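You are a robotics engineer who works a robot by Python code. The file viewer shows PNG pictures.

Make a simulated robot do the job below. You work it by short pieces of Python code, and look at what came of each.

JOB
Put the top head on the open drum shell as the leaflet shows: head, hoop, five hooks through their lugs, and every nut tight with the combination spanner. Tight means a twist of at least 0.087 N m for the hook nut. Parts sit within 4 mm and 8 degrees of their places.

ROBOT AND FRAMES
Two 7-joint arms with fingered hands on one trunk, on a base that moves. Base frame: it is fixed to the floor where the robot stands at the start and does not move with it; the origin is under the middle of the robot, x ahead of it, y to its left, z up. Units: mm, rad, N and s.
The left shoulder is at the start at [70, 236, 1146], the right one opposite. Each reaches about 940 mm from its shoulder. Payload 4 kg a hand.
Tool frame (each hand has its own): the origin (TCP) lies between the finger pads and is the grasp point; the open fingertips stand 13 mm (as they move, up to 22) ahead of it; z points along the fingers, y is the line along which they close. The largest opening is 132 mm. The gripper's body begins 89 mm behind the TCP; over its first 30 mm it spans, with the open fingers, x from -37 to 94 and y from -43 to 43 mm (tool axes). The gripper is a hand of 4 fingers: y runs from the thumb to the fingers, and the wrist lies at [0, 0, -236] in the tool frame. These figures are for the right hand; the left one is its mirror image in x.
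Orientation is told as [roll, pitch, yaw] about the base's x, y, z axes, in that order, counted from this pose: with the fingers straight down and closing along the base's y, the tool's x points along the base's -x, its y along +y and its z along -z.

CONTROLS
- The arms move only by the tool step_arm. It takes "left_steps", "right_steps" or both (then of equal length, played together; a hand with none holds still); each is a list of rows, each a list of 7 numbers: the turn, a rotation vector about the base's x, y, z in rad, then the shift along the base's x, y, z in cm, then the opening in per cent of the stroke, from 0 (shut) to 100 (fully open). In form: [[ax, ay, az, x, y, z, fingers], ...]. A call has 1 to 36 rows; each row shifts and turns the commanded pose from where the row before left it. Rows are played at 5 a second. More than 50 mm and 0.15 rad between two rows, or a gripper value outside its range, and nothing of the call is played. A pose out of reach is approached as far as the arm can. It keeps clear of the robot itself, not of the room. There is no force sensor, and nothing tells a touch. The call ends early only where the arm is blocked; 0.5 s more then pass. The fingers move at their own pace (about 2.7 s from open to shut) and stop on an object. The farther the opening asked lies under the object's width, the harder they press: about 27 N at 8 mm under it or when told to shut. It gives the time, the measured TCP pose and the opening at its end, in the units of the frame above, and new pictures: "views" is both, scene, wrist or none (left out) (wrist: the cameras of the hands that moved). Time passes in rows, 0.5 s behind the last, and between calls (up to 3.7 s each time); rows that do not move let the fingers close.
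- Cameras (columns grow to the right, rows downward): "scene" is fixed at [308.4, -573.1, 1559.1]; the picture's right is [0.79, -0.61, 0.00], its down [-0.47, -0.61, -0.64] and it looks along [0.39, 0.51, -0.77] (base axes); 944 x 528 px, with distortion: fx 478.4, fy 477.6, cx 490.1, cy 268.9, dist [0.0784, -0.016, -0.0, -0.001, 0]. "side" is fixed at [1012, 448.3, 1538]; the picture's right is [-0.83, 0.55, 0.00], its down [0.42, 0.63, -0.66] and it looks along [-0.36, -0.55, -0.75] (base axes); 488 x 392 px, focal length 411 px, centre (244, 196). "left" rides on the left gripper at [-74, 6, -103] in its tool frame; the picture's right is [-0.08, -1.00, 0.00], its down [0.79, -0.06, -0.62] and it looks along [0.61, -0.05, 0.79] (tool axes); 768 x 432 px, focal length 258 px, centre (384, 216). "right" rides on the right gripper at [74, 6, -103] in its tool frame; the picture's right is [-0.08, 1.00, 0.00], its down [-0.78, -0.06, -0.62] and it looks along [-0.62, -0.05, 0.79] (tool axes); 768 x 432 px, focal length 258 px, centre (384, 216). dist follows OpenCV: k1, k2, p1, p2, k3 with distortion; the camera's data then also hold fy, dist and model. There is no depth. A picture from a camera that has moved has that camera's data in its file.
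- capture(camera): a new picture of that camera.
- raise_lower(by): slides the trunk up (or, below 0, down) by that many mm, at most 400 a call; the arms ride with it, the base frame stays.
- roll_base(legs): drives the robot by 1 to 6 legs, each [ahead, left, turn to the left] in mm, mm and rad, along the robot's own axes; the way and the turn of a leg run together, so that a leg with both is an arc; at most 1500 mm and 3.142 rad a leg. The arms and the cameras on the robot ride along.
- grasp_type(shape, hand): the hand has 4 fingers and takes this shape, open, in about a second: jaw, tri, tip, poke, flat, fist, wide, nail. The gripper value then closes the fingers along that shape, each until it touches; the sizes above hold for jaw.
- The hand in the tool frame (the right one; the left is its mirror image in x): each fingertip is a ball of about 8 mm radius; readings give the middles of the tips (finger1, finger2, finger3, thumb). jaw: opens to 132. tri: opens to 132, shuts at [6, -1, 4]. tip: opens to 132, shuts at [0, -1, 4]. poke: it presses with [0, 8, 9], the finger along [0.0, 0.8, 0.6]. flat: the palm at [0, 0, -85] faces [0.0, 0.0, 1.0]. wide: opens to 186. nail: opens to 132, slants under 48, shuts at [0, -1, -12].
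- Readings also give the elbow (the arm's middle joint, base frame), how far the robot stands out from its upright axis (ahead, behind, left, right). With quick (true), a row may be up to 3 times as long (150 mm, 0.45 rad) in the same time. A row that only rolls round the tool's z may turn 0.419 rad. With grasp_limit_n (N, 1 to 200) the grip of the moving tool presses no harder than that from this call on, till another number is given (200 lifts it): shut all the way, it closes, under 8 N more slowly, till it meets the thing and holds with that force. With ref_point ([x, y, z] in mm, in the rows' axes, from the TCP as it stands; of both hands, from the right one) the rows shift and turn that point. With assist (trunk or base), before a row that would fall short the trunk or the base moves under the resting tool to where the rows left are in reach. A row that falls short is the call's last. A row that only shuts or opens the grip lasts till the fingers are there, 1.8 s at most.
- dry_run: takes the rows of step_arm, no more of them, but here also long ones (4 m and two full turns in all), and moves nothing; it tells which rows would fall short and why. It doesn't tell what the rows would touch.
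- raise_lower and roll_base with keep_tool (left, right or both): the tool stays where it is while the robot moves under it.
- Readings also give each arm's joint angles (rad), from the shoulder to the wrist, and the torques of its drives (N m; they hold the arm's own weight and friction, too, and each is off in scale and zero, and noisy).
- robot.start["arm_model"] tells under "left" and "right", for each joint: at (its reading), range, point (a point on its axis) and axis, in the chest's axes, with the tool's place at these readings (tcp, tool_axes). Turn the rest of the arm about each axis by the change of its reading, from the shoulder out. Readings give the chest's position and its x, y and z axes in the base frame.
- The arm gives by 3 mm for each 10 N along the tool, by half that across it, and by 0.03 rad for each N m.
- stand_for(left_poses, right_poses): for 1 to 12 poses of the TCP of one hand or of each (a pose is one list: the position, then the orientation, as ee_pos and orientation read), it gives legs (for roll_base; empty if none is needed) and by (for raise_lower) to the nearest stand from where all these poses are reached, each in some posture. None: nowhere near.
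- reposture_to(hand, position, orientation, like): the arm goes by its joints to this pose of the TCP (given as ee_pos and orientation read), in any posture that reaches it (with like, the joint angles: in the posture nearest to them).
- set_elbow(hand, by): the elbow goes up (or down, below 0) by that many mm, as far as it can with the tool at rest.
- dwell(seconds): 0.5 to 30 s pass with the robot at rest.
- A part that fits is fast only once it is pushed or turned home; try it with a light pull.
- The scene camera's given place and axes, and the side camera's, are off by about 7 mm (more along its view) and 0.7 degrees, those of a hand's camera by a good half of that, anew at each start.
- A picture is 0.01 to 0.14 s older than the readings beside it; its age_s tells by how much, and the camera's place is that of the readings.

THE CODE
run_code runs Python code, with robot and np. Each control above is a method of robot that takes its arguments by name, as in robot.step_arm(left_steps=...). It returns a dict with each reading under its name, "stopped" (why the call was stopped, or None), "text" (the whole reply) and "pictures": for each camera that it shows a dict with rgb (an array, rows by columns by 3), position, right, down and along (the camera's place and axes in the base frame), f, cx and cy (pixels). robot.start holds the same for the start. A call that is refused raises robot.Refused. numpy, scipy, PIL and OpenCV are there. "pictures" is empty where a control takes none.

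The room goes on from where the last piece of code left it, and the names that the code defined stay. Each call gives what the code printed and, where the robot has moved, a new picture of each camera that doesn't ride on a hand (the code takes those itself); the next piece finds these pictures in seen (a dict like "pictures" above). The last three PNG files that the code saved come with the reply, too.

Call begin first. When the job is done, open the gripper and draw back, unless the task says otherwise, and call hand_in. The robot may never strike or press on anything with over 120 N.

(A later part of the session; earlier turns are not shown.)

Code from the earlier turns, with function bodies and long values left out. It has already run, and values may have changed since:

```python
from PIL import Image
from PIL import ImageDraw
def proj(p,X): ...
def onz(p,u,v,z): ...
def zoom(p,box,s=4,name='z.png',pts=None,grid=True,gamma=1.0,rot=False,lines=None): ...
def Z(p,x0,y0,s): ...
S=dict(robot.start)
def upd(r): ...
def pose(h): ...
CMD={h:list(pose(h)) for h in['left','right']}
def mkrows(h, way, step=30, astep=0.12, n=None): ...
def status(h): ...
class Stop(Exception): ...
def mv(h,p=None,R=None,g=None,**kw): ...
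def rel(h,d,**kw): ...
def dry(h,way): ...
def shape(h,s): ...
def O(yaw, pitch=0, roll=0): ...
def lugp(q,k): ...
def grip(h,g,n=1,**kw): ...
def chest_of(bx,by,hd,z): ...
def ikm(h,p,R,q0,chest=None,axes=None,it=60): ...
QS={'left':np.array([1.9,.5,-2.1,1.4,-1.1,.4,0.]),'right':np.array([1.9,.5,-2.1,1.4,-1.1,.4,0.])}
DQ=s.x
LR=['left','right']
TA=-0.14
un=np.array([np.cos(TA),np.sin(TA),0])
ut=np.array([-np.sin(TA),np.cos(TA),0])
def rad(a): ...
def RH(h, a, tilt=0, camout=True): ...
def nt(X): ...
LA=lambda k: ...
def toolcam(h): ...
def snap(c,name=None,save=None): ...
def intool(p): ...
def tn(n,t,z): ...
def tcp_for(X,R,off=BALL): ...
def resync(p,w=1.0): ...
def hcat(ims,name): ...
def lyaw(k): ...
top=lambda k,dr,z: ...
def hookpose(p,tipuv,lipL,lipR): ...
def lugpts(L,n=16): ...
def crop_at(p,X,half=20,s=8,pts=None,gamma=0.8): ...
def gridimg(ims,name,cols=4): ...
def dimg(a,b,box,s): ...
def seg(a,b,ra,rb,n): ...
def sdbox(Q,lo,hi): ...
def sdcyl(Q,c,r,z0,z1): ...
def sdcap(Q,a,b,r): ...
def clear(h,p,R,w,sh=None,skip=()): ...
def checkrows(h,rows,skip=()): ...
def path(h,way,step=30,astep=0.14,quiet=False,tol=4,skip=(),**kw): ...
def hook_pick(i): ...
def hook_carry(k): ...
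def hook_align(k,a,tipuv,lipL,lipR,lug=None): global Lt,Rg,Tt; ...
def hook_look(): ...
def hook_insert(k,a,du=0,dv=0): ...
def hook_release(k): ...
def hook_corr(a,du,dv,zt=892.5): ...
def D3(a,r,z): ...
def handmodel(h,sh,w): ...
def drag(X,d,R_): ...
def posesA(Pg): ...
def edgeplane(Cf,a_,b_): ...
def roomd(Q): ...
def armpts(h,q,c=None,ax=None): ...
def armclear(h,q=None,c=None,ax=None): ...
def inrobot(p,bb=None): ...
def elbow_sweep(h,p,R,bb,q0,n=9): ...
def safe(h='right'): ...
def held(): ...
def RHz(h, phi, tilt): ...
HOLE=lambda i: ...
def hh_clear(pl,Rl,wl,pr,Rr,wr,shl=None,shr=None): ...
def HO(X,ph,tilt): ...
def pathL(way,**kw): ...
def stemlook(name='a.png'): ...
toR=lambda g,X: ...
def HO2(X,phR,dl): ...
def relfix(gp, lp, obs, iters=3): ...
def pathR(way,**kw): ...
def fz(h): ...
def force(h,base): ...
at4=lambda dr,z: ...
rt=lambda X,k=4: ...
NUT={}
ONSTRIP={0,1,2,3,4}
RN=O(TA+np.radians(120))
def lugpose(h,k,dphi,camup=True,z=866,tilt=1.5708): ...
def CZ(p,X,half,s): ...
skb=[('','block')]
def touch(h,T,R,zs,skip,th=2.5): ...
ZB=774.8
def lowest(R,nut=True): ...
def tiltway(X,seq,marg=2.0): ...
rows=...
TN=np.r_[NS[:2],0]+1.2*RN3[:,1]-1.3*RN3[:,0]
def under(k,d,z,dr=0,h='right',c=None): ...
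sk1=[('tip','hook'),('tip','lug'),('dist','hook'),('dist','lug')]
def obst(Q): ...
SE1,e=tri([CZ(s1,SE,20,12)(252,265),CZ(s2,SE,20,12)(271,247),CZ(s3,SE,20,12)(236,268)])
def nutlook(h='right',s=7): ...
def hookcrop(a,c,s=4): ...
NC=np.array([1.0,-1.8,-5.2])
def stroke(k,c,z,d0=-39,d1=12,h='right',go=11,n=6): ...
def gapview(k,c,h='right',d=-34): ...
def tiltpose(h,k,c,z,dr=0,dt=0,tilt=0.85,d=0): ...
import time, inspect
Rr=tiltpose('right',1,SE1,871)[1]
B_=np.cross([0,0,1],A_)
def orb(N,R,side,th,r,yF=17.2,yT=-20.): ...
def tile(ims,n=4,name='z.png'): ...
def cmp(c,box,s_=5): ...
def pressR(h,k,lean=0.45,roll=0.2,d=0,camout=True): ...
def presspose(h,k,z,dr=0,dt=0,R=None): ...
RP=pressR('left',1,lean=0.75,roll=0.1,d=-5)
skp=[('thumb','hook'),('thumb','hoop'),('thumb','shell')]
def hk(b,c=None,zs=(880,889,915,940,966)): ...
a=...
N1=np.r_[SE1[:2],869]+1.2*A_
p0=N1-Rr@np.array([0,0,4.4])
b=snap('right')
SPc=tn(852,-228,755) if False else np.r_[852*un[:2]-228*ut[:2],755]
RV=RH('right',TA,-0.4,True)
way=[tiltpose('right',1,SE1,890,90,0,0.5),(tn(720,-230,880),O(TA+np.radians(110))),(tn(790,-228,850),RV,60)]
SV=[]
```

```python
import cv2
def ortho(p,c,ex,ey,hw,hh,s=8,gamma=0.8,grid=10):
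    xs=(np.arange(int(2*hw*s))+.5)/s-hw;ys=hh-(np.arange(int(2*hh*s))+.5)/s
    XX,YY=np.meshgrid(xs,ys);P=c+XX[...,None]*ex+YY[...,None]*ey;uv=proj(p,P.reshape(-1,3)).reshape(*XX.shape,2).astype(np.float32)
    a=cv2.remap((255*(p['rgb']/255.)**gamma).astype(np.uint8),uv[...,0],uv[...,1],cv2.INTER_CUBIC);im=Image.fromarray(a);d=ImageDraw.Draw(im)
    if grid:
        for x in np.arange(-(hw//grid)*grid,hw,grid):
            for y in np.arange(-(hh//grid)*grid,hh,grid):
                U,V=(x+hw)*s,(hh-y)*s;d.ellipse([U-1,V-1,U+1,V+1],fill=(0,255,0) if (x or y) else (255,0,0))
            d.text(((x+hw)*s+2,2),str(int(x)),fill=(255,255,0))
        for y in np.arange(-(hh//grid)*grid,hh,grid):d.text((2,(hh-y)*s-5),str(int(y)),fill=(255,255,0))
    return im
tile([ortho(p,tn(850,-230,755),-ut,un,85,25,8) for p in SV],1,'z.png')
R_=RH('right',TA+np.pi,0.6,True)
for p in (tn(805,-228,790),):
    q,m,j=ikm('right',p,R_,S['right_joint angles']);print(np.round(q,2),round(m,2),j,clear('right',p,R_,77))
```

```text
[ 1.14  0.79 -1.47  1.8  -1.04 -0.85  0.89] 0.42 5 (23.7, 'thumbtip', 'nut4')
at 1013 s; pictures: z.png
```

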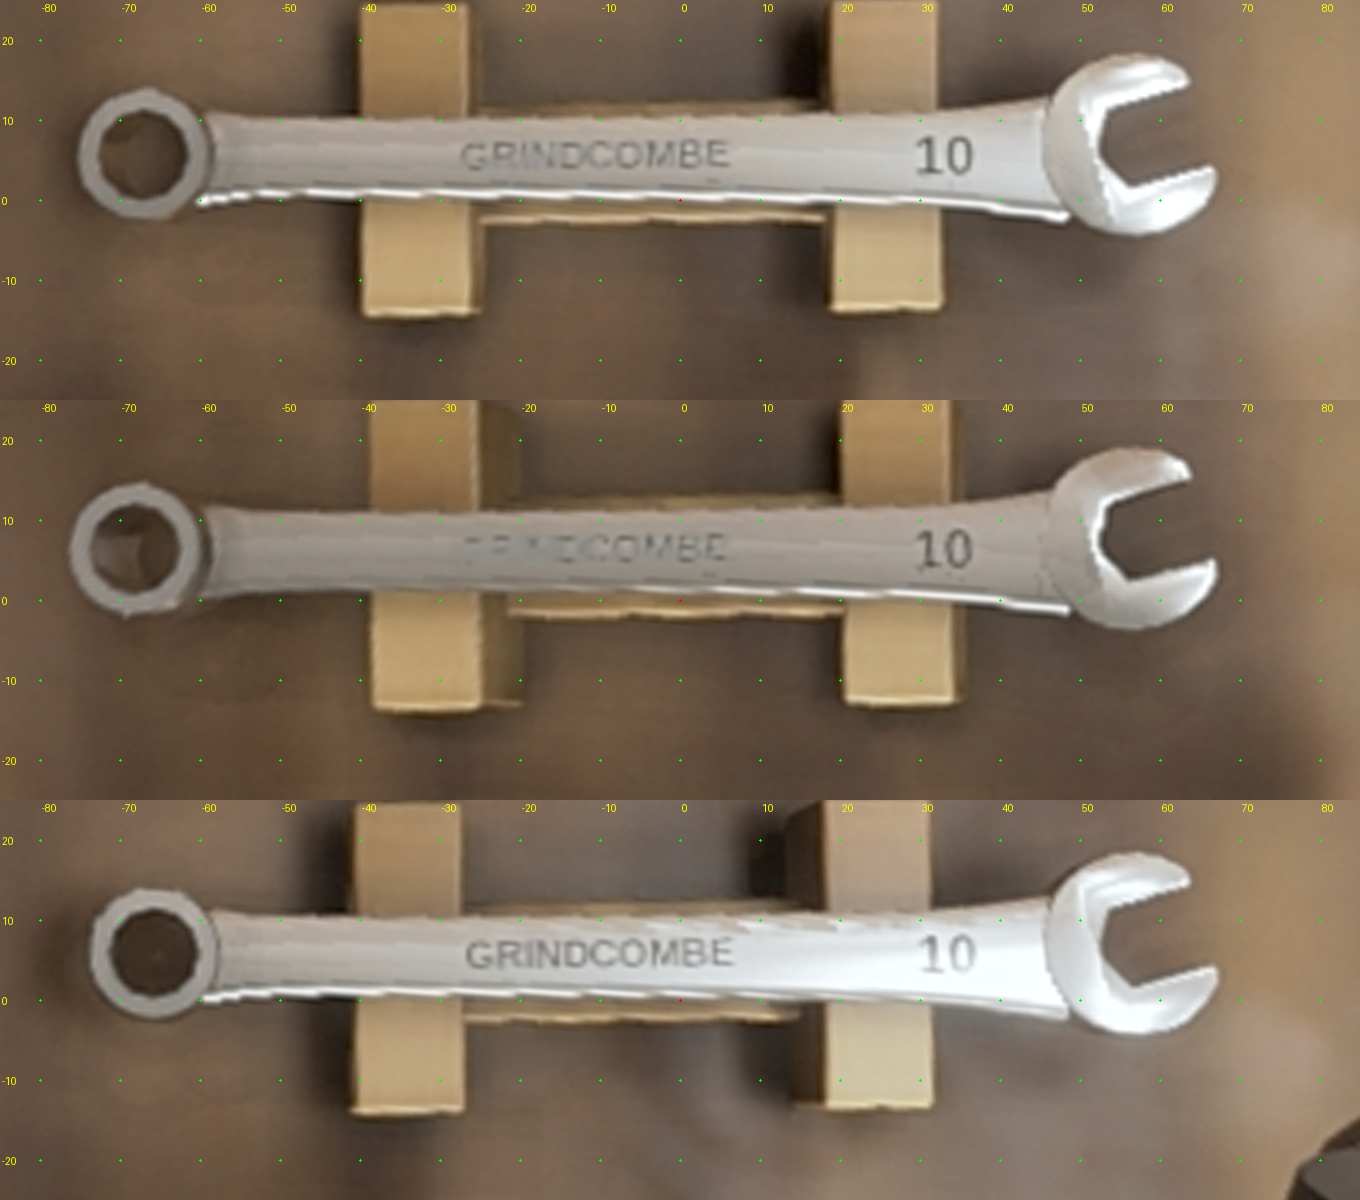

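```python
path('left',[presspose('left',1,985,dr=-2,dt=-0.5,R=RP),presspose('left',1,1030,dr=-20,R=RP),(np.array([600,60,1050.]),O(np.radians(200))),(np.array([580,220,1000.]),O(np.pi))],step=35,quiet=True,skip=skp,tol=0)
print({k:v for k,v in S.items() if any(s in k for s in('stands','chest','trunk','robot x'))})
print(QS)
def underG(h,k,d,z=867,dr=0,up=True,c=None,tilt=np.pi/2):
    a_=LA(k)+np.radians(d);R=RH(h,a_,tilt,camout=not up);X=np.r_[(lugp(DQ,k) if c is None else c)[:2],z]+dr*rad(a_);nc=NC*[1 if h=='right' else -1,1,1];return X-R@nc,R
for h in LR:
  for up in(True,False):
    for k in(0,2,3,4):
        print(h,up,k,[(d,clear(h,*underG(h,k,d,up=up),4,'nail',skip=sk1)[0]) for d in(-50,-40,-30,-15,0,15,30,40,50)])
```

```text
{'trunk travel left (down, up)': [-688.0, 252.0], 'robot x, y, heading': [152.3, -117.0, -0.0], 'stands out': [675.0, 288.0, 608.0, 453.0], 'chest position': [157.4, -119.5, 1209.1], 'chest axes': [[1.0, -0.0002, -0.0037], [0.0002, 1.0, -0.0002], [0.0037, 0.0002, 1.0]]}
{'left': array([ 1.9,  0.5, -2.1,  1.4, -1.1,  0.4,  0. ]), 'right': array([ 1.9,  0.5, -2.1,  1.4, -1.1,  0.4,  0. ])}
left True 0 [(-50, -36.9), (-40, -22.6), (-30, -8.4), (-15, 1.1), (0, 9.9), (15, 12.6), (30, 9.8), (40, 5.6), (50, 0.0)]
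left True 2 [(-50, -36.9), (-40, -22.6), (-30, -8.4), (-15, -20.0), (0, -46.4), (15, -70.6), (30, -65.7), (40, -68.2), (50, -65.4)]
left True 3 [(-50, -65.9), (-40, -72.5), (-30, -71.1), (-15, -66.3), (0, -47.6), (15, -20.0), (30, -17.8), (40, 5.6), (50, 0.0)]
left True 4 [(-50, -36.9), (-40, -22.6), (-30, -8.4), (-15, 1.1), (0, 9.9), (15, 12.6), (30, 9.8), (40, 5.6), (50, 0.0)]
left False 0 [(-50, 0.0), (-40, 5.6), (-30, 9.8), (-15, 12.6), (0, 10.6), (15, 2.4), (30, -8.4), (40, -22.6), (50, -36.9)]
left False 2 [(-50, 0.0), (-40, 5.6), (-30, 6.3), (-15, -18.0), (0, -47.2), (15, -70.5), (30, -65.2), (40, -67.1), (50, -63.8)]
left False 3 [(-50, -65.8), (-40, -71.8), (-30, -72.3), (-15, -64.3), (0, -44.8), (15, -18.0), (30, -14.8), (40, -22.6), (50, -36.9)]
left False 4 [(-50, 0.0), (-40, 5.6), (-30, 6.0), (-15, 6.0), (0, 6.0), (15, 2.4), (30, -8.4), (40, -22.6), (50, -36.9)]
right True 0 [(-50, 0.0), (-40, 5.6), (-30, 9.8), (-15, 12.6), (0, 9.9), (15, 1.1), (30, -8.4), (40, -22.6), (50, -36.9)]
right True 2 [(-50, 0.0), (-40, 5.6), (-30, 5.2), (-15, -20.0), (0, -48.3), (15, -69.4), (30, -66.2), (40, -68.1), (50, -64.9)]
right True 3 [(-50, -66.8), (-40, -72.1), (-30, -71.3), (-15, -65.4), (0, -45.9), (15, -20.0), (30, -16.6), (40, -22.6), (50, -36.9)]
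right True 4 [(-50, 0.0), (-40, 5.6), (-30, 9.8), (-15, 12.6), (0, 9.9), (15, 1.1), (30, -8.4), (40, -22.6), (50, -36.9)]
right False 0 [(-50, -36.9), (-40, -22.6), (-30, -8.4), (-15, 2.4), (0, 10.6), (15, 12.6), (30, 9.8), (40, 5.6), (50, 0.0)]
right False 2 [(-50, -36.9), (-40, -22.6), (-30, -8.4), (-15, -18.0), (0, -45.3), (15, -71.7), (30, -64.7), (40, -67.1), (50, -64.4)]
right False 3 [(-50, -64.9), (-40, -71.4), (-30, -72.2), (-15, -65.2), (0, -46.5), (15, -18.0), (30, -16.0), (40, -11.7), (50, 0.0)]
right False 4 [(-50, -36.9), (-40, -22.6), (-30, -8.4), (-15, 2.4), (0, 6.0), (15, 6.0), (30, 6.0), (40, 5.6), (50, 0.0)]
at 1016 s; pictures: scene, side
```

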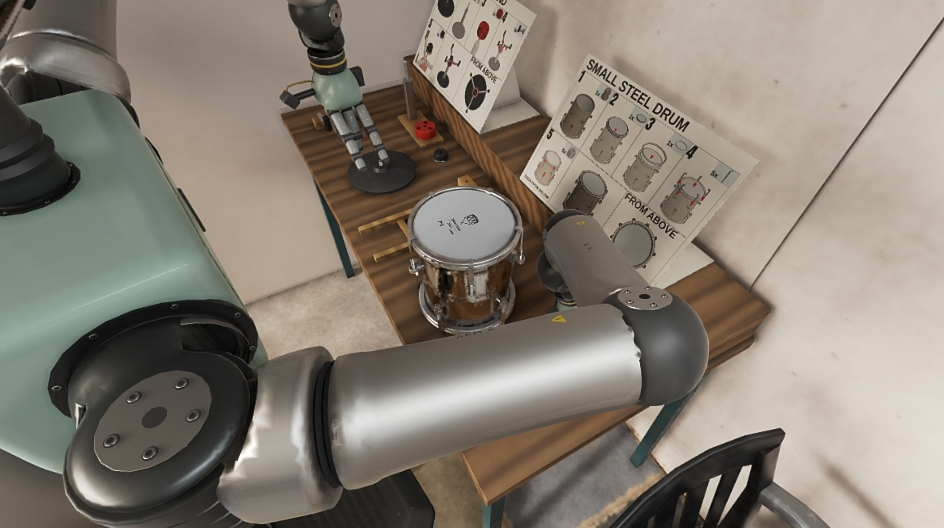

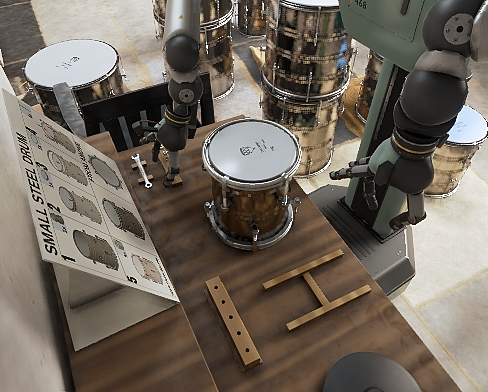

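```python
def armobs(h,q,c,ax,skipn=3):
    pts,rr,P=armpts(h,q,c,ax);pts=pts[:-skipn];rr=rr[:-skipn]-5;D=obst(pts);D.update(roomd(pts))
    return min((round(float((d-rr).min())),k,int((d-rr).argmin())) for k,d in D.items())
SEEDS=[np.array(s_) for s_ in([1.2,0.7,-2,2,0,-0.8,2.3],[1.2,0.7,-2,2,0,-0.8,-2.3],[1.2,0.9,-1.2,1.5,0,-1.2,0.8],[1.2,0.9,-1.2,1.5,0,1.2,-0.8],[0.8,0.5,-0.5,1.5,-0.5,1.0,2.0],[0.8,0.5,-0.5,1.5,-0.5,-1.0,-2.0])]
def best_ik(h,p,R,b,seeds=SEEDS):
    c,ax=chest_of(*b);out=[]
    for s_ in seeds:
        q,m,j=ikm(h,p,R,s_,c,ax,it=50)
        if m>0:out.append((round(float(m),2),j,armobs(h,q,c,ax),np.round(q,2)))
    return max(out,key=lambda o:min(o[0],o[2][0]/100)) if out else None
t0=time.time()
for h,k,d,bs in[('right',0,5,[(152,-117,0,1190),(50,-117,0,1150),(0,100,0,1150)]),('right',2,-36,[(152,-117,0,1190),(200,-117,0,1100),(200,-250,0.3,1100),(220,-100,0,1000),(220,-200,0.2,1190)]),
                ('left',4,15,[(141,149,0.1,1280),(150,150,0,1150),(150,50,0,1150),(152,-117,0,1190)]),('left',3,42,[(220,150,0,1150),(220,250,-0.2,1150),(260,300,-0.4,1100),(260,350,-0.6,1150),(230,200,-0.14,1050),(230,100,-0.14,1050)])]:
    for b in bs:print(h,k,d,b,best_ik(h,*underG(h,k,d),b))
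print(time.time()-t0)
```

```text
right 0 5 (152, -117, 0, 1190) (0.23, 2, (58, 'lug0', 24), array([-0.38, -0.18, -1.14,  1.75,  1.13,  0.31,  1.25]))
right 0 5 (50, -117, 0, 1150) (0.19, 2, (58, 'lug0', 24), array([-0.09, -0.22, -1.09,  1.72,  1.17,  0.05,  1.23]))
right 0 5 (0, 100, 0, 1150) (0.4, 4, (58, 'lug0', 24), array([-0.3 ,  0.04, -0.51,  2.12,  0.62, -0.16,  1.33]))
right 2 -36 (152, -117, 0, 1190) (0.58, 5, (53, 'shelf', 20), array([ 0.92,  0.52, -1.16,  1.03, -0.89,  1.05,  1.93]))
right 2 -36 (200, -117, 0, 1100) (0.36, 7, (53, 'shelf', 20), array([ 1.13,  0.84, -1.57,  1.6 , -0.08,  0.92,  2.64]))
right 2 -36 (200, -250, 0.3, 1100) (0.29, 7, (44, 'chair', 12), array([ 1.09,  1.  , -1.63,  1.81,  0.15,  0.61,  2.71]))
right 2 -36 (220, -100, 0, 1000) (0.24, 7, (26, 'chair', 10), array([ 1.17,  0.98, -1.39,  1.81, -0.2 ,  0.86,  2.76]))
right 2 -36 (220, -200, 0.2, 1190) (0.73, 5, (53, 'chair', 10), array([ 0.44,  0.73, -0.74,  1.57, -0.73,  0.69,  2.08]))
left 4 15 (141, 149, 0.1, 1280) (0.7, 2, (58, 'hrest', 20), array([ 0.29,  0.3 , -0.87,  1.43, -0.45,  0.34,  1.88]))
left 4 15 (150, 150, 0, 1150) (0.61, 4, (58, 'hrest', 20), array([ 0.22,  0.45, -0.69,  1.9 , -0.46,  0.04,  2.1 ]))
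left 4 15 (150, 50, 0, 1150) (0.55, 4, (58, 'hrest', 20), array([ 0.13,  0.66, -0.53,  1.96, -0.5 ,  0.22,  2.18]))
left 4 15 (152, -117, 0, 1190) (0.73, 4, (58, 'hrest', 20), array([-0.03,  0.92, -0.35,  1.79, -0.52,  0.66,  2.17]))
left 3 42 (220, 150, 0, 1150) (0.49, 7, (37, 'rack', 20), array([ 1.16,  0.2 , -1.64,  0.99, -0.23,  1.14,  2.51]))
left 3 42 (220, 250, -0.2, 1150) (0.45, 7, (37, 'rack', 20), array([ 1.11,  0.28, -1.56,  1.05, -0.17,  0.97,  2.55]))
left 3 42 (260, 300, -0.4, 1100) (0.69, 5, (29, 'other', 6), array([ 0.79,  0.42, -0.86,  1.39, -0.78,  0.55,  2.22]))
left 3 42 (260, 350, -0.6, 1150) (0.77, 5, (34, 'other', 9), array([ 0.65,  0.51, -0.77,  1.37, -0.7 ,  0.54,  2.16]))
left 3 42 (230, 200, -0.14, 1050) (0.39, 7, (37, 'rack', 20), array([ 1.19,  0.42, -1.44,  1.35, -0.32,  0.87,  2.62]))
left 3 42 (230, 100, -0.14, 1050) (0.37, 7, (37, 'rack', 20), array([ 1.2 ,  0.66, -1.47,  1.5 , -0.28,  0.97,  2.63]))
3.9755091667175293
at 1016 s; pictures: none, as the robot has not moved
```

```python
path('right',[(tn(790,-190,840),RV,60),(np.r_[NUT[0][:2],815],RN,60)],step=30,quiet=True)
shape('right','nail');grip('right',13,8,grasp_limit_n=5)
def overnut(i,z=772):
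    global TN
    TN=np.r_[NUT[i][:2],0]+1.0*RN[:,1]
    mv('right',TN+[0,0,z],RN,step=15);upd(robot.dwell(seconds=0.5));a=snap('right');return a
k3=overnut(0);print(np.round(k3['tp']-CMD['right'][0],1))
def toolpts(p,pts):return [p['tp']+p['tR']@np.array(x,float) for x in pts]
zoom(k3,(344,140,424,230),10,'z.png',gamma=0.7,pts=[NUT[0]+5.77*rad(TA+j*np.pi/3) for j in range(6)]+toolpts(k3,[[0,-1,k3['tp'][2]-762.8]]))
```

```text
clr (5.5, 'sparetip', 'block', 2)
right p=[ 742.9 -279.   771. ] o=[ 0.001 -0.001  1.953] w=17.3 err=[-1.   0.7 -1. ] aerr=[ 0.001  0.001 -0.001] q=[ 1.59  0.4  -1.98  1.36 -1.18  0.1  -0.98]
[-0.8  1.2 -1.5]
at 1026 s; pictures: scene, side, z.png
```

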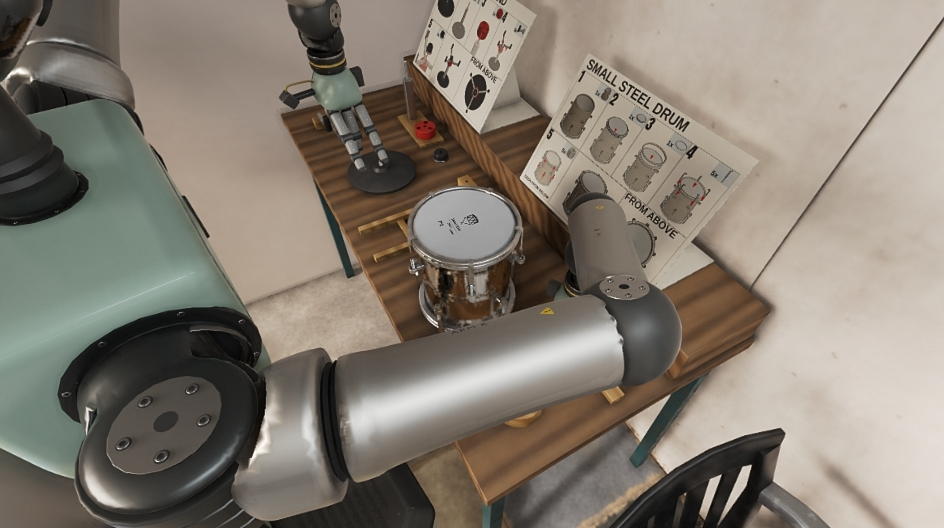

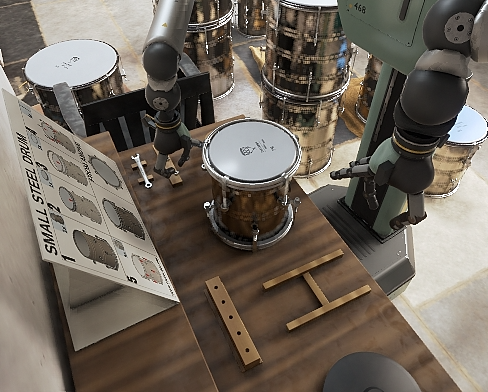

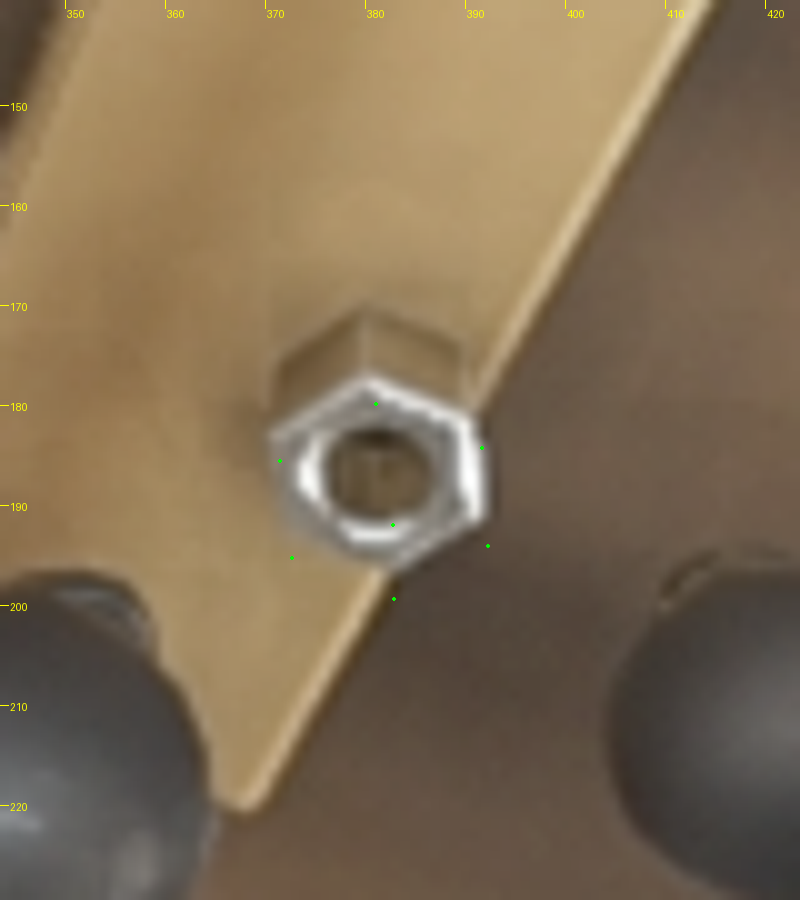

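```python
TN=TN+1.2*RN[:,0]-0.3*RN[:,1]
XB=np.array([592,-308,0.])
def layway(p0):
    w=tiltway(XB,[(103,0.4),(74,0.8),(55,1.1),(46,1.27)])
    return [(p0+[0,0,8],RN,0),(p0+[0,0,42],RN,0),(np.r_[0.3*p0[:2]+0.7*XB[:2],793],RHz('right',np.radians(110),0.2),0)]+[(p+[0,0,dz],R,0) for (p,R),dz in zip(w,(10,3,0,0))]
skn=[('','nut'),('spare','table')]
a=touch('right',TN,RN,[760,755,753.5,752.5,751.5,750.5],skn,2.5)
way=layway(CMD['right'][0]);rows,e=mkrows('right',way,35,0.149);print(len(rows),checkrows('right',rows,skn+[('tip','block'),('dist','block')]),dry('right',way)[:150])
zoom(a,(344,170,424,250),8,'z.png',gamma=0.7)
```

```text
REFUSED clearance (3.4, 'sparetip', 'block', 1)
Traceback (most recent call last):
  File "code246", line 7, in <module>
    a=touch('right',TN,RN,[760,755,753.5,752.5,751.5,750.5],skn,2.5)
  File "code198", line 13, in touch
    mv(h,T+[0,0,z],R,step=5,quiet=True,skip=skip);a=snap(h)
    ~~^^^^^^^^^^^^^^^^^^^^^^^^^^^^^^^^^^^^^^^^^^^
  File "code5", line 65, in mv
    def mv(h,p=None,R=None,g=None,**kw): return path(h,[(p,R,g)],**kw)
                                                ~~~~^^^^^^^^^^^^^^^^^^
  File "code63", line 67, in path
    if c[0]<tol:print('REFUSED clearance',c);raise Stop()
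                                             ^^^^^^^^^^^^
Stop
at 1026 s; pictures: none, as the robot has not moved
```

```python
RN0=O(TA);X0=onz(k3,381.3,186.8,761.5);print(X0,nt(X0))
TN=np.r_[X0[:2],0]+1.3*RN0[:,1]
path('right',[(TN+[0,0,800],RN),(TN+[0,0,800],O(TA+1.0)),(TN+[0,0,800],RN0),(TN+[0,0,768],RN0)],step=15,astep=0.149);upd(robot.dwell(seconds=0.5))
k3=snap('right');print(np.round(k3['tp']-CMD['right'][0],1),[clear('right',TN+[0,0,751],RN0,w,skip=skn) for w in(17,6)])
zoom(k3,(344,150,424,240),10,'z.png',gamma=0.7,pts=toolpts(k3,[[0,-1.3,k3['tp'][2]-761.5]]))
```

```text
[ 745.422 -280.119  761.5  ] [ 777.218 -173.36   761.5  ]
clr (11.9, 'thumbtip', 'nut0', 19)
right p=[ 746.9 -277.4  765.1] o=[ 0.002  0.002 -0.138] w=17.3 err=[ 1.3  1.4 -2.9] aerr=[0.002 0.002 0.002] q=[ 1.56  0.4  -1.96  1.33 -1.18  0.08  1.09]
[ 1.   1.5 -1.4] [(13.5, 'thumbtip', 'table'), (13.5, 'thumbtip', 'table')]
at 1031 s; pictures: scene, side, z.png
```

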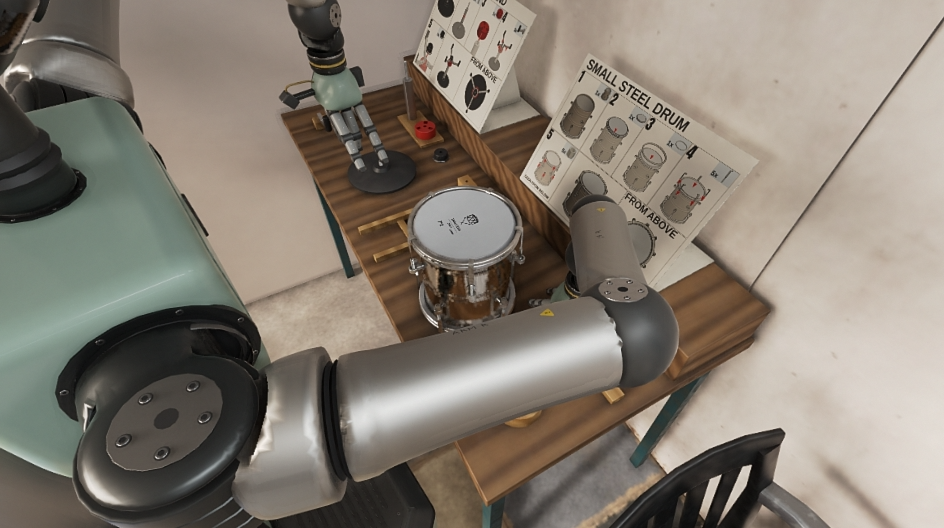

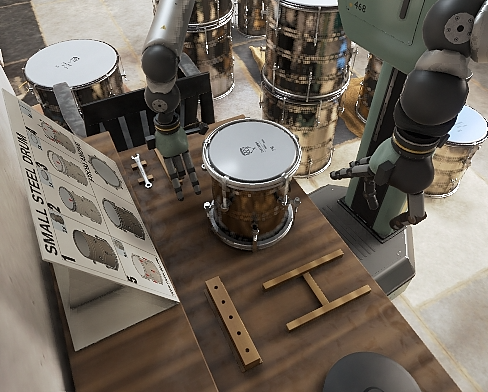

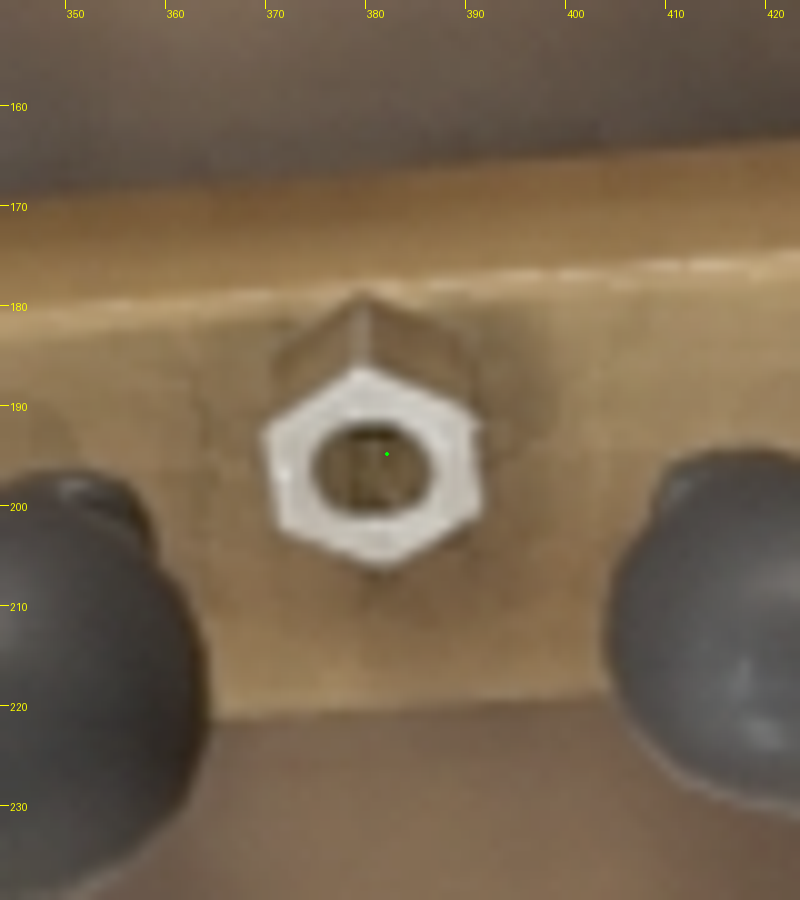

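```python
TN=TN-0.7*RN0[:,0]-0.5*RN0[:,1]
def layway(p0,R0):
    w=tiltway(XB,[(103,0.4),(74,0.8),(55,1.1),(46,1.27)])
    return [(p0+[0,0,8],R0,0),(p0+[0,0,42],R0,0),(np.r_[0.3*p0[:2]+0.7*XB[:2],793],RHz('right',np.radians(122),0.2),0)]+[(p+[0,0,dz],R,0) for (p,R),dz in zip(w,(10,3,0,0))]
a=touch('right',TN,RN0,[760,756,754,753,752,751,750],skn,3)
way=layway(CMD['right'][0],RN0);rows,e=mkrows('right',way,35,0.149);print(len(rows),checkrows('right',rows,skn+[('tip','block'),('dist','block')]),dry('right',way)[:150])
zoom(a,(344,170,424,250),8,'z.png',gamma=0.7)
```

```text
760 [  0.8   1.5 759.4] [-0. -0. -0.]
756 [  0.6   0.9 755. ] [ 0.2 -0.4 -0.5]
754 [ -0.2   0.4 753.5] [-0.6 -0.4  0. ]
753 [  0.6   1.4 752.5] [ 0.1 -0.7  0.2]
752 [  0.9   0.6 752.5] [ 1.  -0.3 -2.3]
751 [  0.9   0.8 752.1] [ 0.6 -0.3 -1.6]
750 [  0.9   1.7 751.1] [ 1.1 -1.1  0.9]
21 (4.3, 'thumb', 'block', 20) every row is in reach
right fingertips at the last pose, as now bent (base frame): [[667.0, -374.0, 807.0], [602.0, -323.0, 786.0], [659.0, -389.0, 76
at 1035 s; pictures: scene, side, z.png
```

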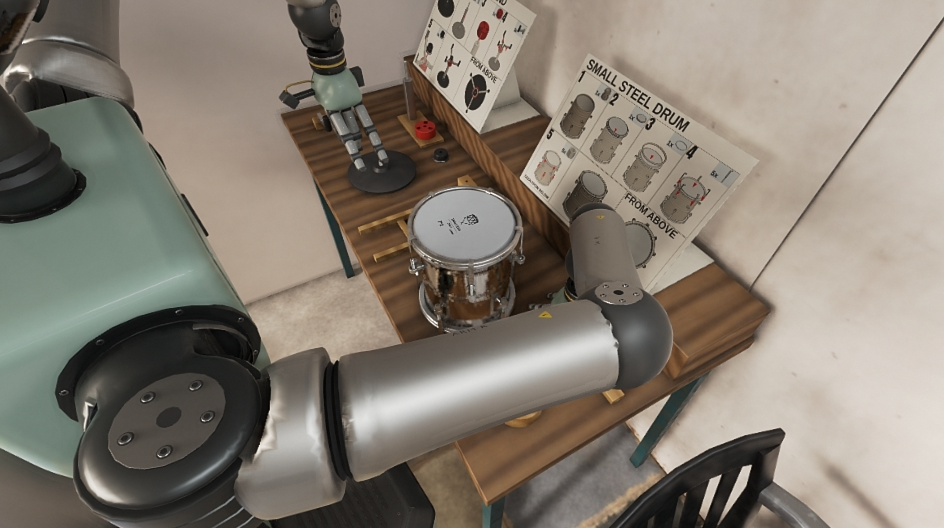

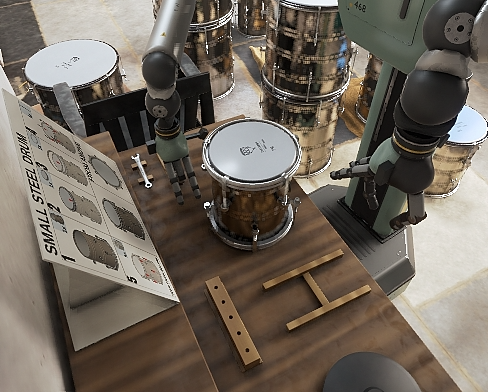

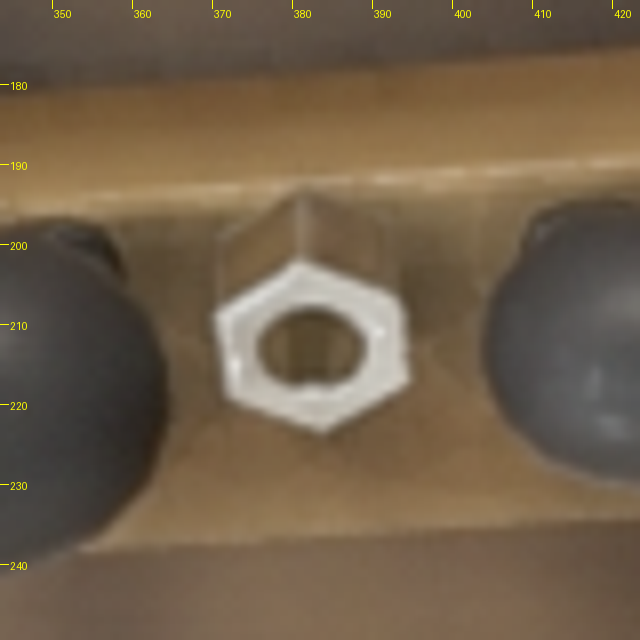

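```python
def pick_and_lay(R0,i):
    grip('right',0,1,grasp_limit_n=5);w0=S['right_grip_width'];print('w',w0)
    way=layway(CMD['right'][0],R0);ONSTRIP.discard(i)
    path('right',way,step=35,astep=0.149,skip=skn+[('','block')],quiet=True);a=snap('right');print('w',S['right_grip_width'],a['tp'])
    ims=[zoom(a,(344,170,424,250),8,None,gamma=0.7)]
    grip('right',14,2);a=snap('right');ims.append(zoom(a,(344,170,424,250),8,None,gamma=0.7));hcat(ims,'z.png');return a
rel('right',[0,0,-1],quiet=True,skip=skn)
a=pick_and_lay(RN0,0)
```

```text
w 9.0
w 4.7 [ 596.528 -302.507  782.392]
at 1043 s; pictures: scene, side, z.png
```

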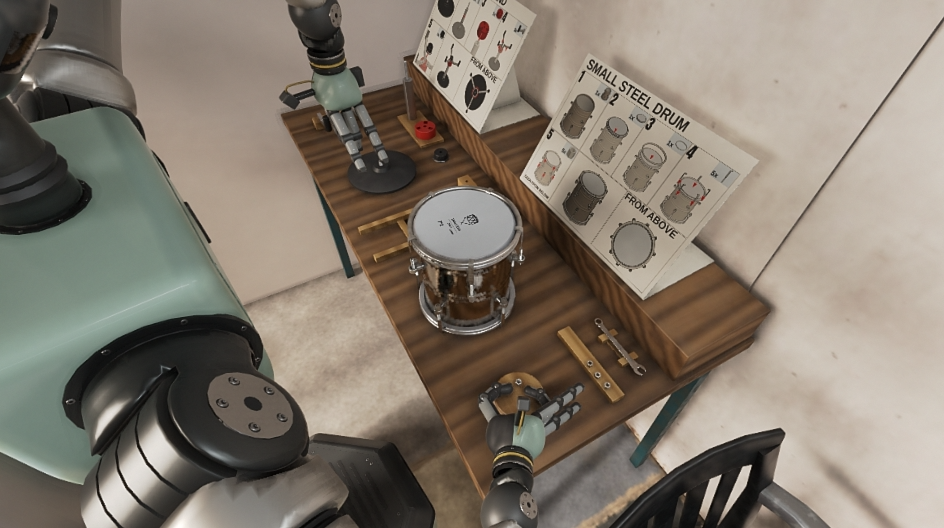

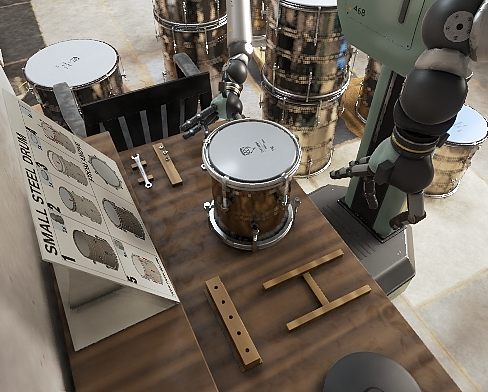

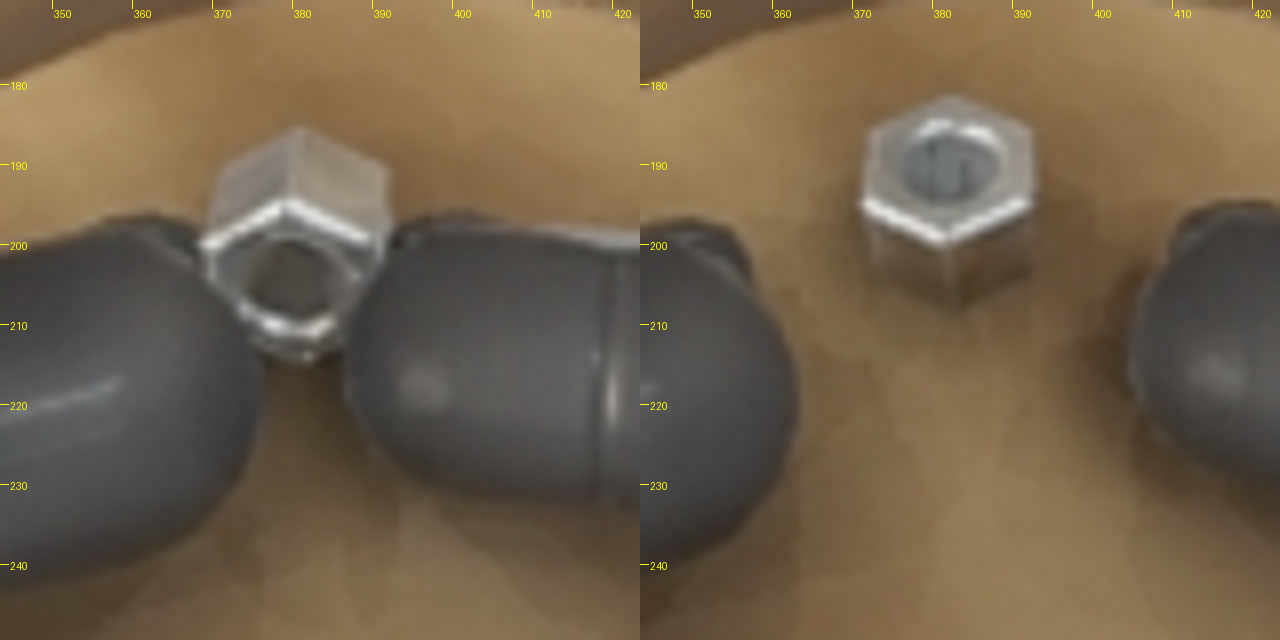

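```python
NX=onz(a,382.7,190.6,ZB+8);print(NX)
p0=CMD['right'][0];RN2=RHz('right',np.radians(106),0.0);TN=np.r_[NX[:2],0]+1.3*RN2[:,1]
way=[(p0+[0,0,18],None,14),(p0+[0,0,28],RHz('right',np.radians(75),0.8),14),(p0+[0,0,28],RHz('right',np.radians(106),0.3),14),(TN+[0,0,ZB+15],RN2,13)]
print(dry('right',way)[:100])
path('right',way,step=15,astep=0.149,skip=skb);upd(robot.dwell(seconds=0.5))
k3=snap('right');print(np.round(k3['tp']-CMD['right'][0],1))
zoom(k3,(344,150,424,240),10,'z.png',gamma=0.7,pts=toolpts(k3,[[0,-1.3,k3['tp'][2]-ZB-8.5]]))
```

```text
[ 600.191 -297.5    782.8  ]
every row is in reach
right fingertips at the last pose, as now bent (base frame): [[694.0, -246.0, 
right p=[ 604.5 -295.8  790.6] o=[ 0.004  0.001 -1.292] w=18.6 err=[3.1 1.3 0.8] aerr=[ 0.002 -0.004 -0.   ] q=[ 1.57  0.69 -1.87  1.99 -1.3  -0.12  2.57]
[ 1.2  2.9 -0.7]
at 1047 s; pictures: scene, side, z.png
```

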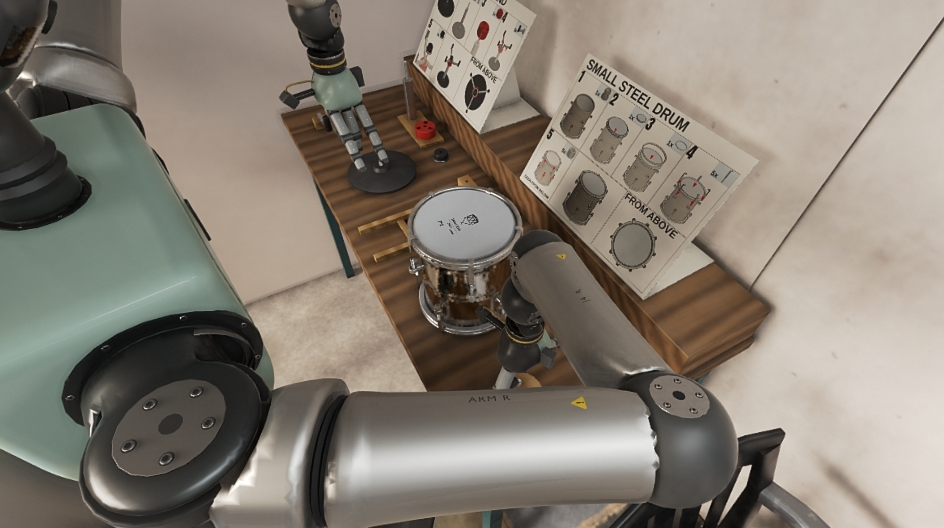

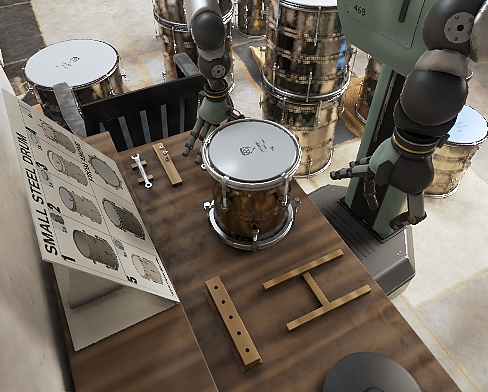

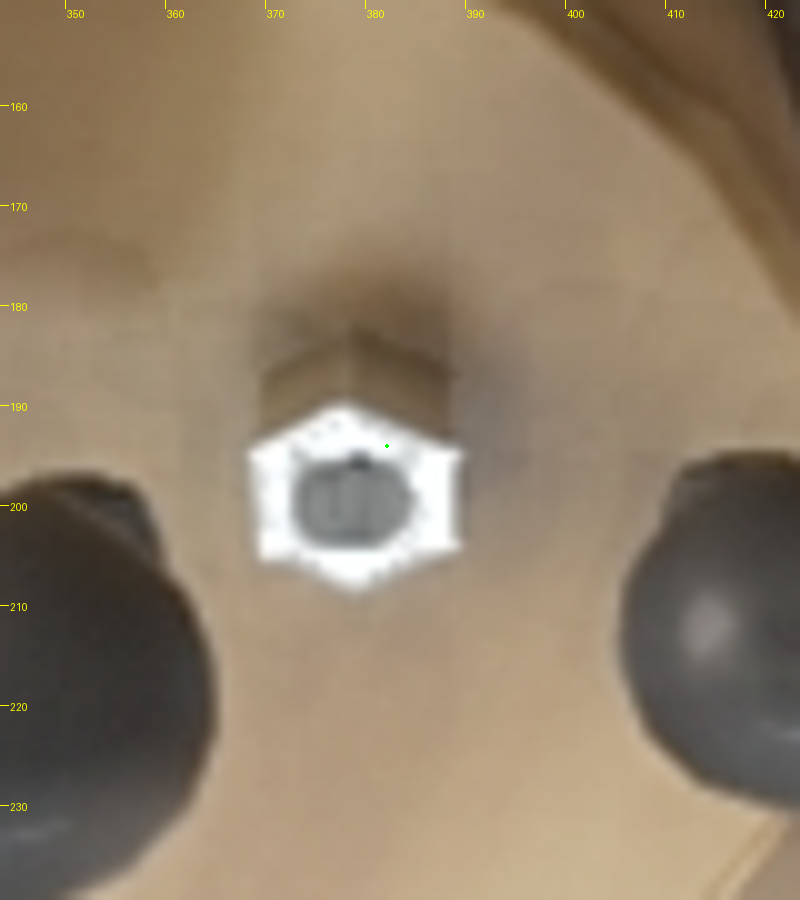

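```python
def tpt(p,u,v,zt):
    return onz(intool(p),u,v,zt)
o_=tpt(k3,378.8,199.5,k3['tp'][2]-ZB-8.5);print(o_)
TN=TN+RN2@np.array([o_[0],o_[1]+1.3,0])
a=touch('right',TN,RN2,ZB+np.array([8,2,0,-1,-2,-3,-4]),skb,2.5)
im0=zoom(a,(344,170,424,250),6,None,gamma=0.7)
w=tiltway(XB,[(103,0.4),(74,0.8),(55,1.1),(44,1.33)],0.5);way=[(CMD['right'][0]+[0,0,6],RN2,0)]+[(p+[0,0,dz],R,0) for (p,R),dz in zip(w,(4,3,2,0))]
rows,e=mkrows('right',way,10,0.149);print(len(rows),checkrows('right',rows,skb),dry('right',way)[:150]);im0.save('z.png')
```

```text
[-3.12  -3.284  5.789]
782.8 [ -0.8   1.3 782. ] [-0. -0. -0.]
776.8 [  1.6   3.3 777.8] [ 0.9 -0.2  0.4]
774.8 [  1.6   2.5 775.6] [-0.1 -0.1  1.5]
773.8 [  1.7   2.7 774.1] [ 0.8 -0.6 -0.2]
772.8 [ -0.    2.1 773.1] [-0.3 -0.6  0.6]
771.8 [  0.1   2.1 772.9] [-0.2  0.4  2.5]
770.8 [  0.1   2.  772.8] [0.2 0.3 3.2]
15 (0.7, 'box', 'table', 14) every row is in reach
right fingertips at the last pose, as now bent (base frame): [[665.0, -383.0, 807.0], [602.0, -324.0, 784.0], [657.0, -390.0, 76
at 1050 s; pictures: scene, side, z.png
```

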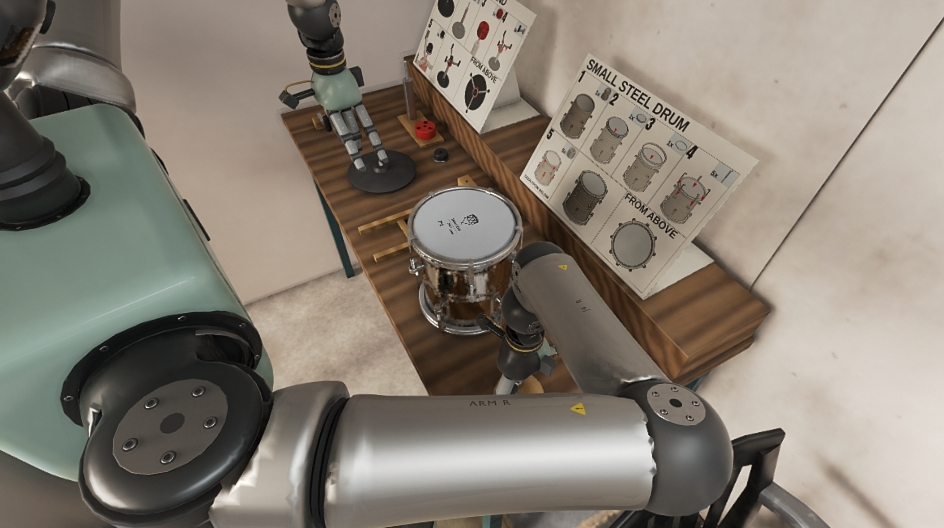

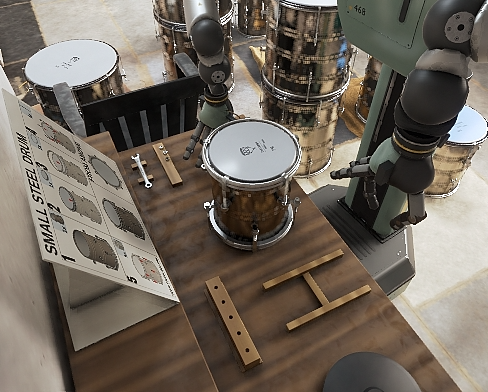

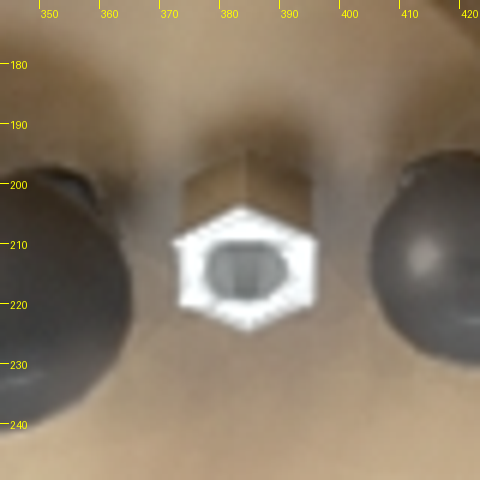

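```python
def lay(R0,marg=0.5,extra=0):
    w=tiltway(XB,[(103,0.4),(74,0.8),(55,1.1),(45,1.28)],marg);way=[(CMD['right'][0]+[0,0,6],R0,0)]+[(p+[0,0,dz],R,0) for (p,R),dz in zip(w,(4,3,2,0))]
    rows,e=mkrows('right',way,10,0.149);c=checkrows('right',rows,skb);print(c)
    if c[0]<4:raise Stop()
    grip('right',0,1,grasp_limit_n=5);print('w',S['right_grip_width'])
    path('right',way,step=10,astep=0.149,skip=skb,quiet=True);a=snap('right');print('w',S['right_grip_width'],a['tp'],CMD['right'][0])
    ims=[zoom(a,(344,170,424,250),8,None,gamma=0.7)]
    grip('right',14,2);a=snap('right');ims.append(zoom(a,(344,170,424,250),8,None,gamma=0.7));hcat(ims,'z.png');return a
a=lay(RN2)
```

```text
(8.0, 'box', 'table', 13)
w 9.4
w 3.7 [ 597.329 -303.492  781.93 ] [ 597.125 -304.996  781.87 ]
at 1056 s; pictures: scene, side, z.png
```

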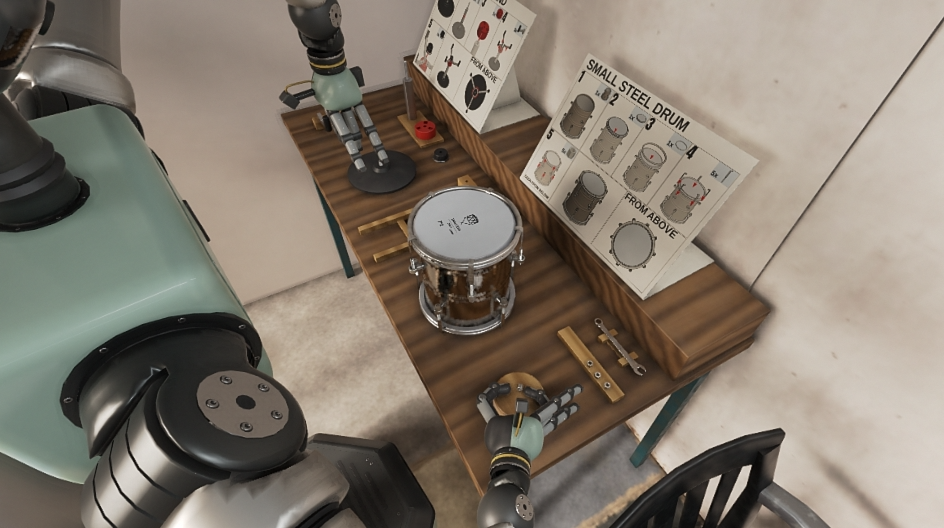

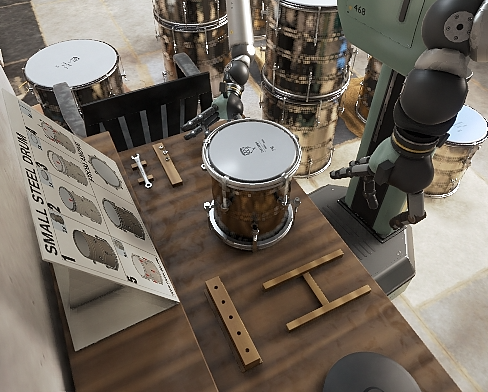

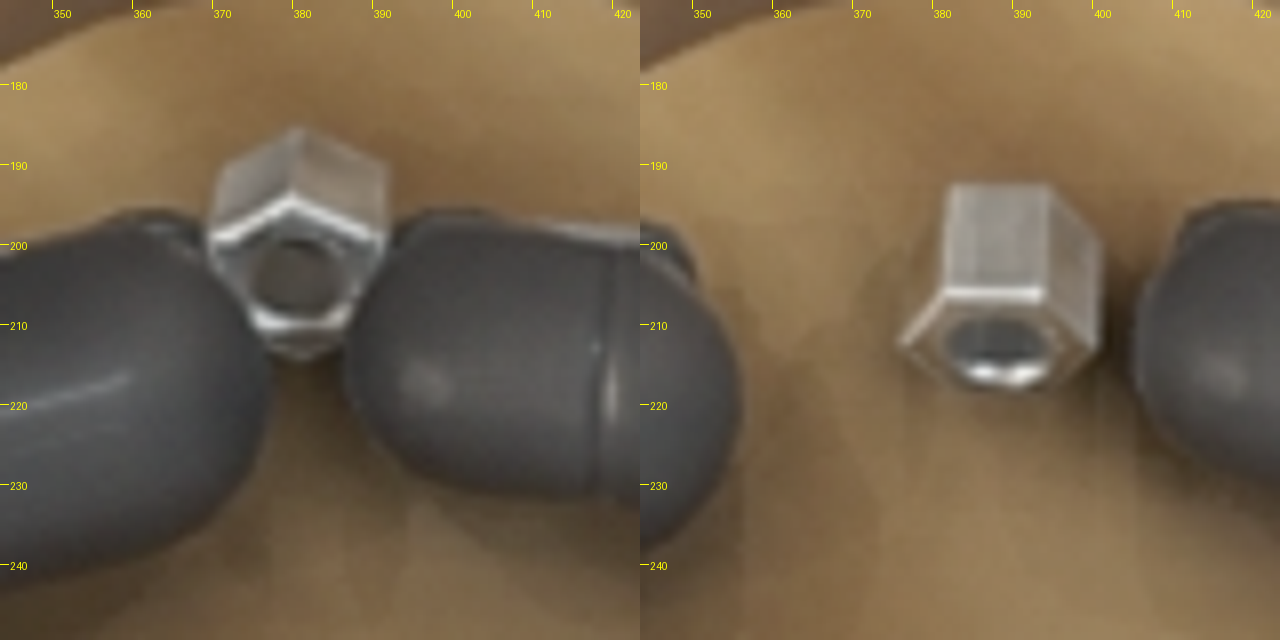

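```python
def sidenut(A,cs,z=None):
    z=ZB+11.3 if z is None else z
    P=[onz(*A(*c),z) for c in cs];c=np.mean(P,0);return c,P
NS,P=sidenut(Z(a,344,170,8),[(311,184),(409,184),(404,294),(304,294)]);d_=P[0]+P[1]-P[2]-P[3];azN=np.arctan2(d_[1],d_[0]);print(NS,np.degrees(azN),np.linalg.norm(d_)/2)
def overside(NS,azN):
    p0=CMD['right'][0]
    way=[(p0+[0,0,18],None,14),(p0+[0,0,28],RHz('right',np.radians(75),0.8),14),(p0+[0,0,28],RHz('right',np.radians(115),0.3),14),(np.r_[NS[:2],ZB+20],O(azN),14)]
    path('right',way,step=15,astep=0.149,skip=skb);upd(robot.dwell(seconds=0.5))
    k9=snap('right');zoom(k9,(360,160,408,208),16,'z.png',gamma=0.8);print(np.round(k9['tp']-CMD['right'][0],1));return k9
k9=overside(NS,azN)
```

```text
[ 596.687 -306.151  786.1  ] 40.76998895487168 8.097150515863754
right p=[ 597.9 -305.3  793.8] o=[0.004 0.002 0.714] w=19.4 err=[ 1.2  0.9 -1. ] aerr=[0.002 0.004 0.002] q=[ 1.68  0.69 -2.01  2.02 -1.2  -0.08  0.58]
[ 0.3  1.3 -0.5]
at 1062 s; pictures: scene, side, z.png
```

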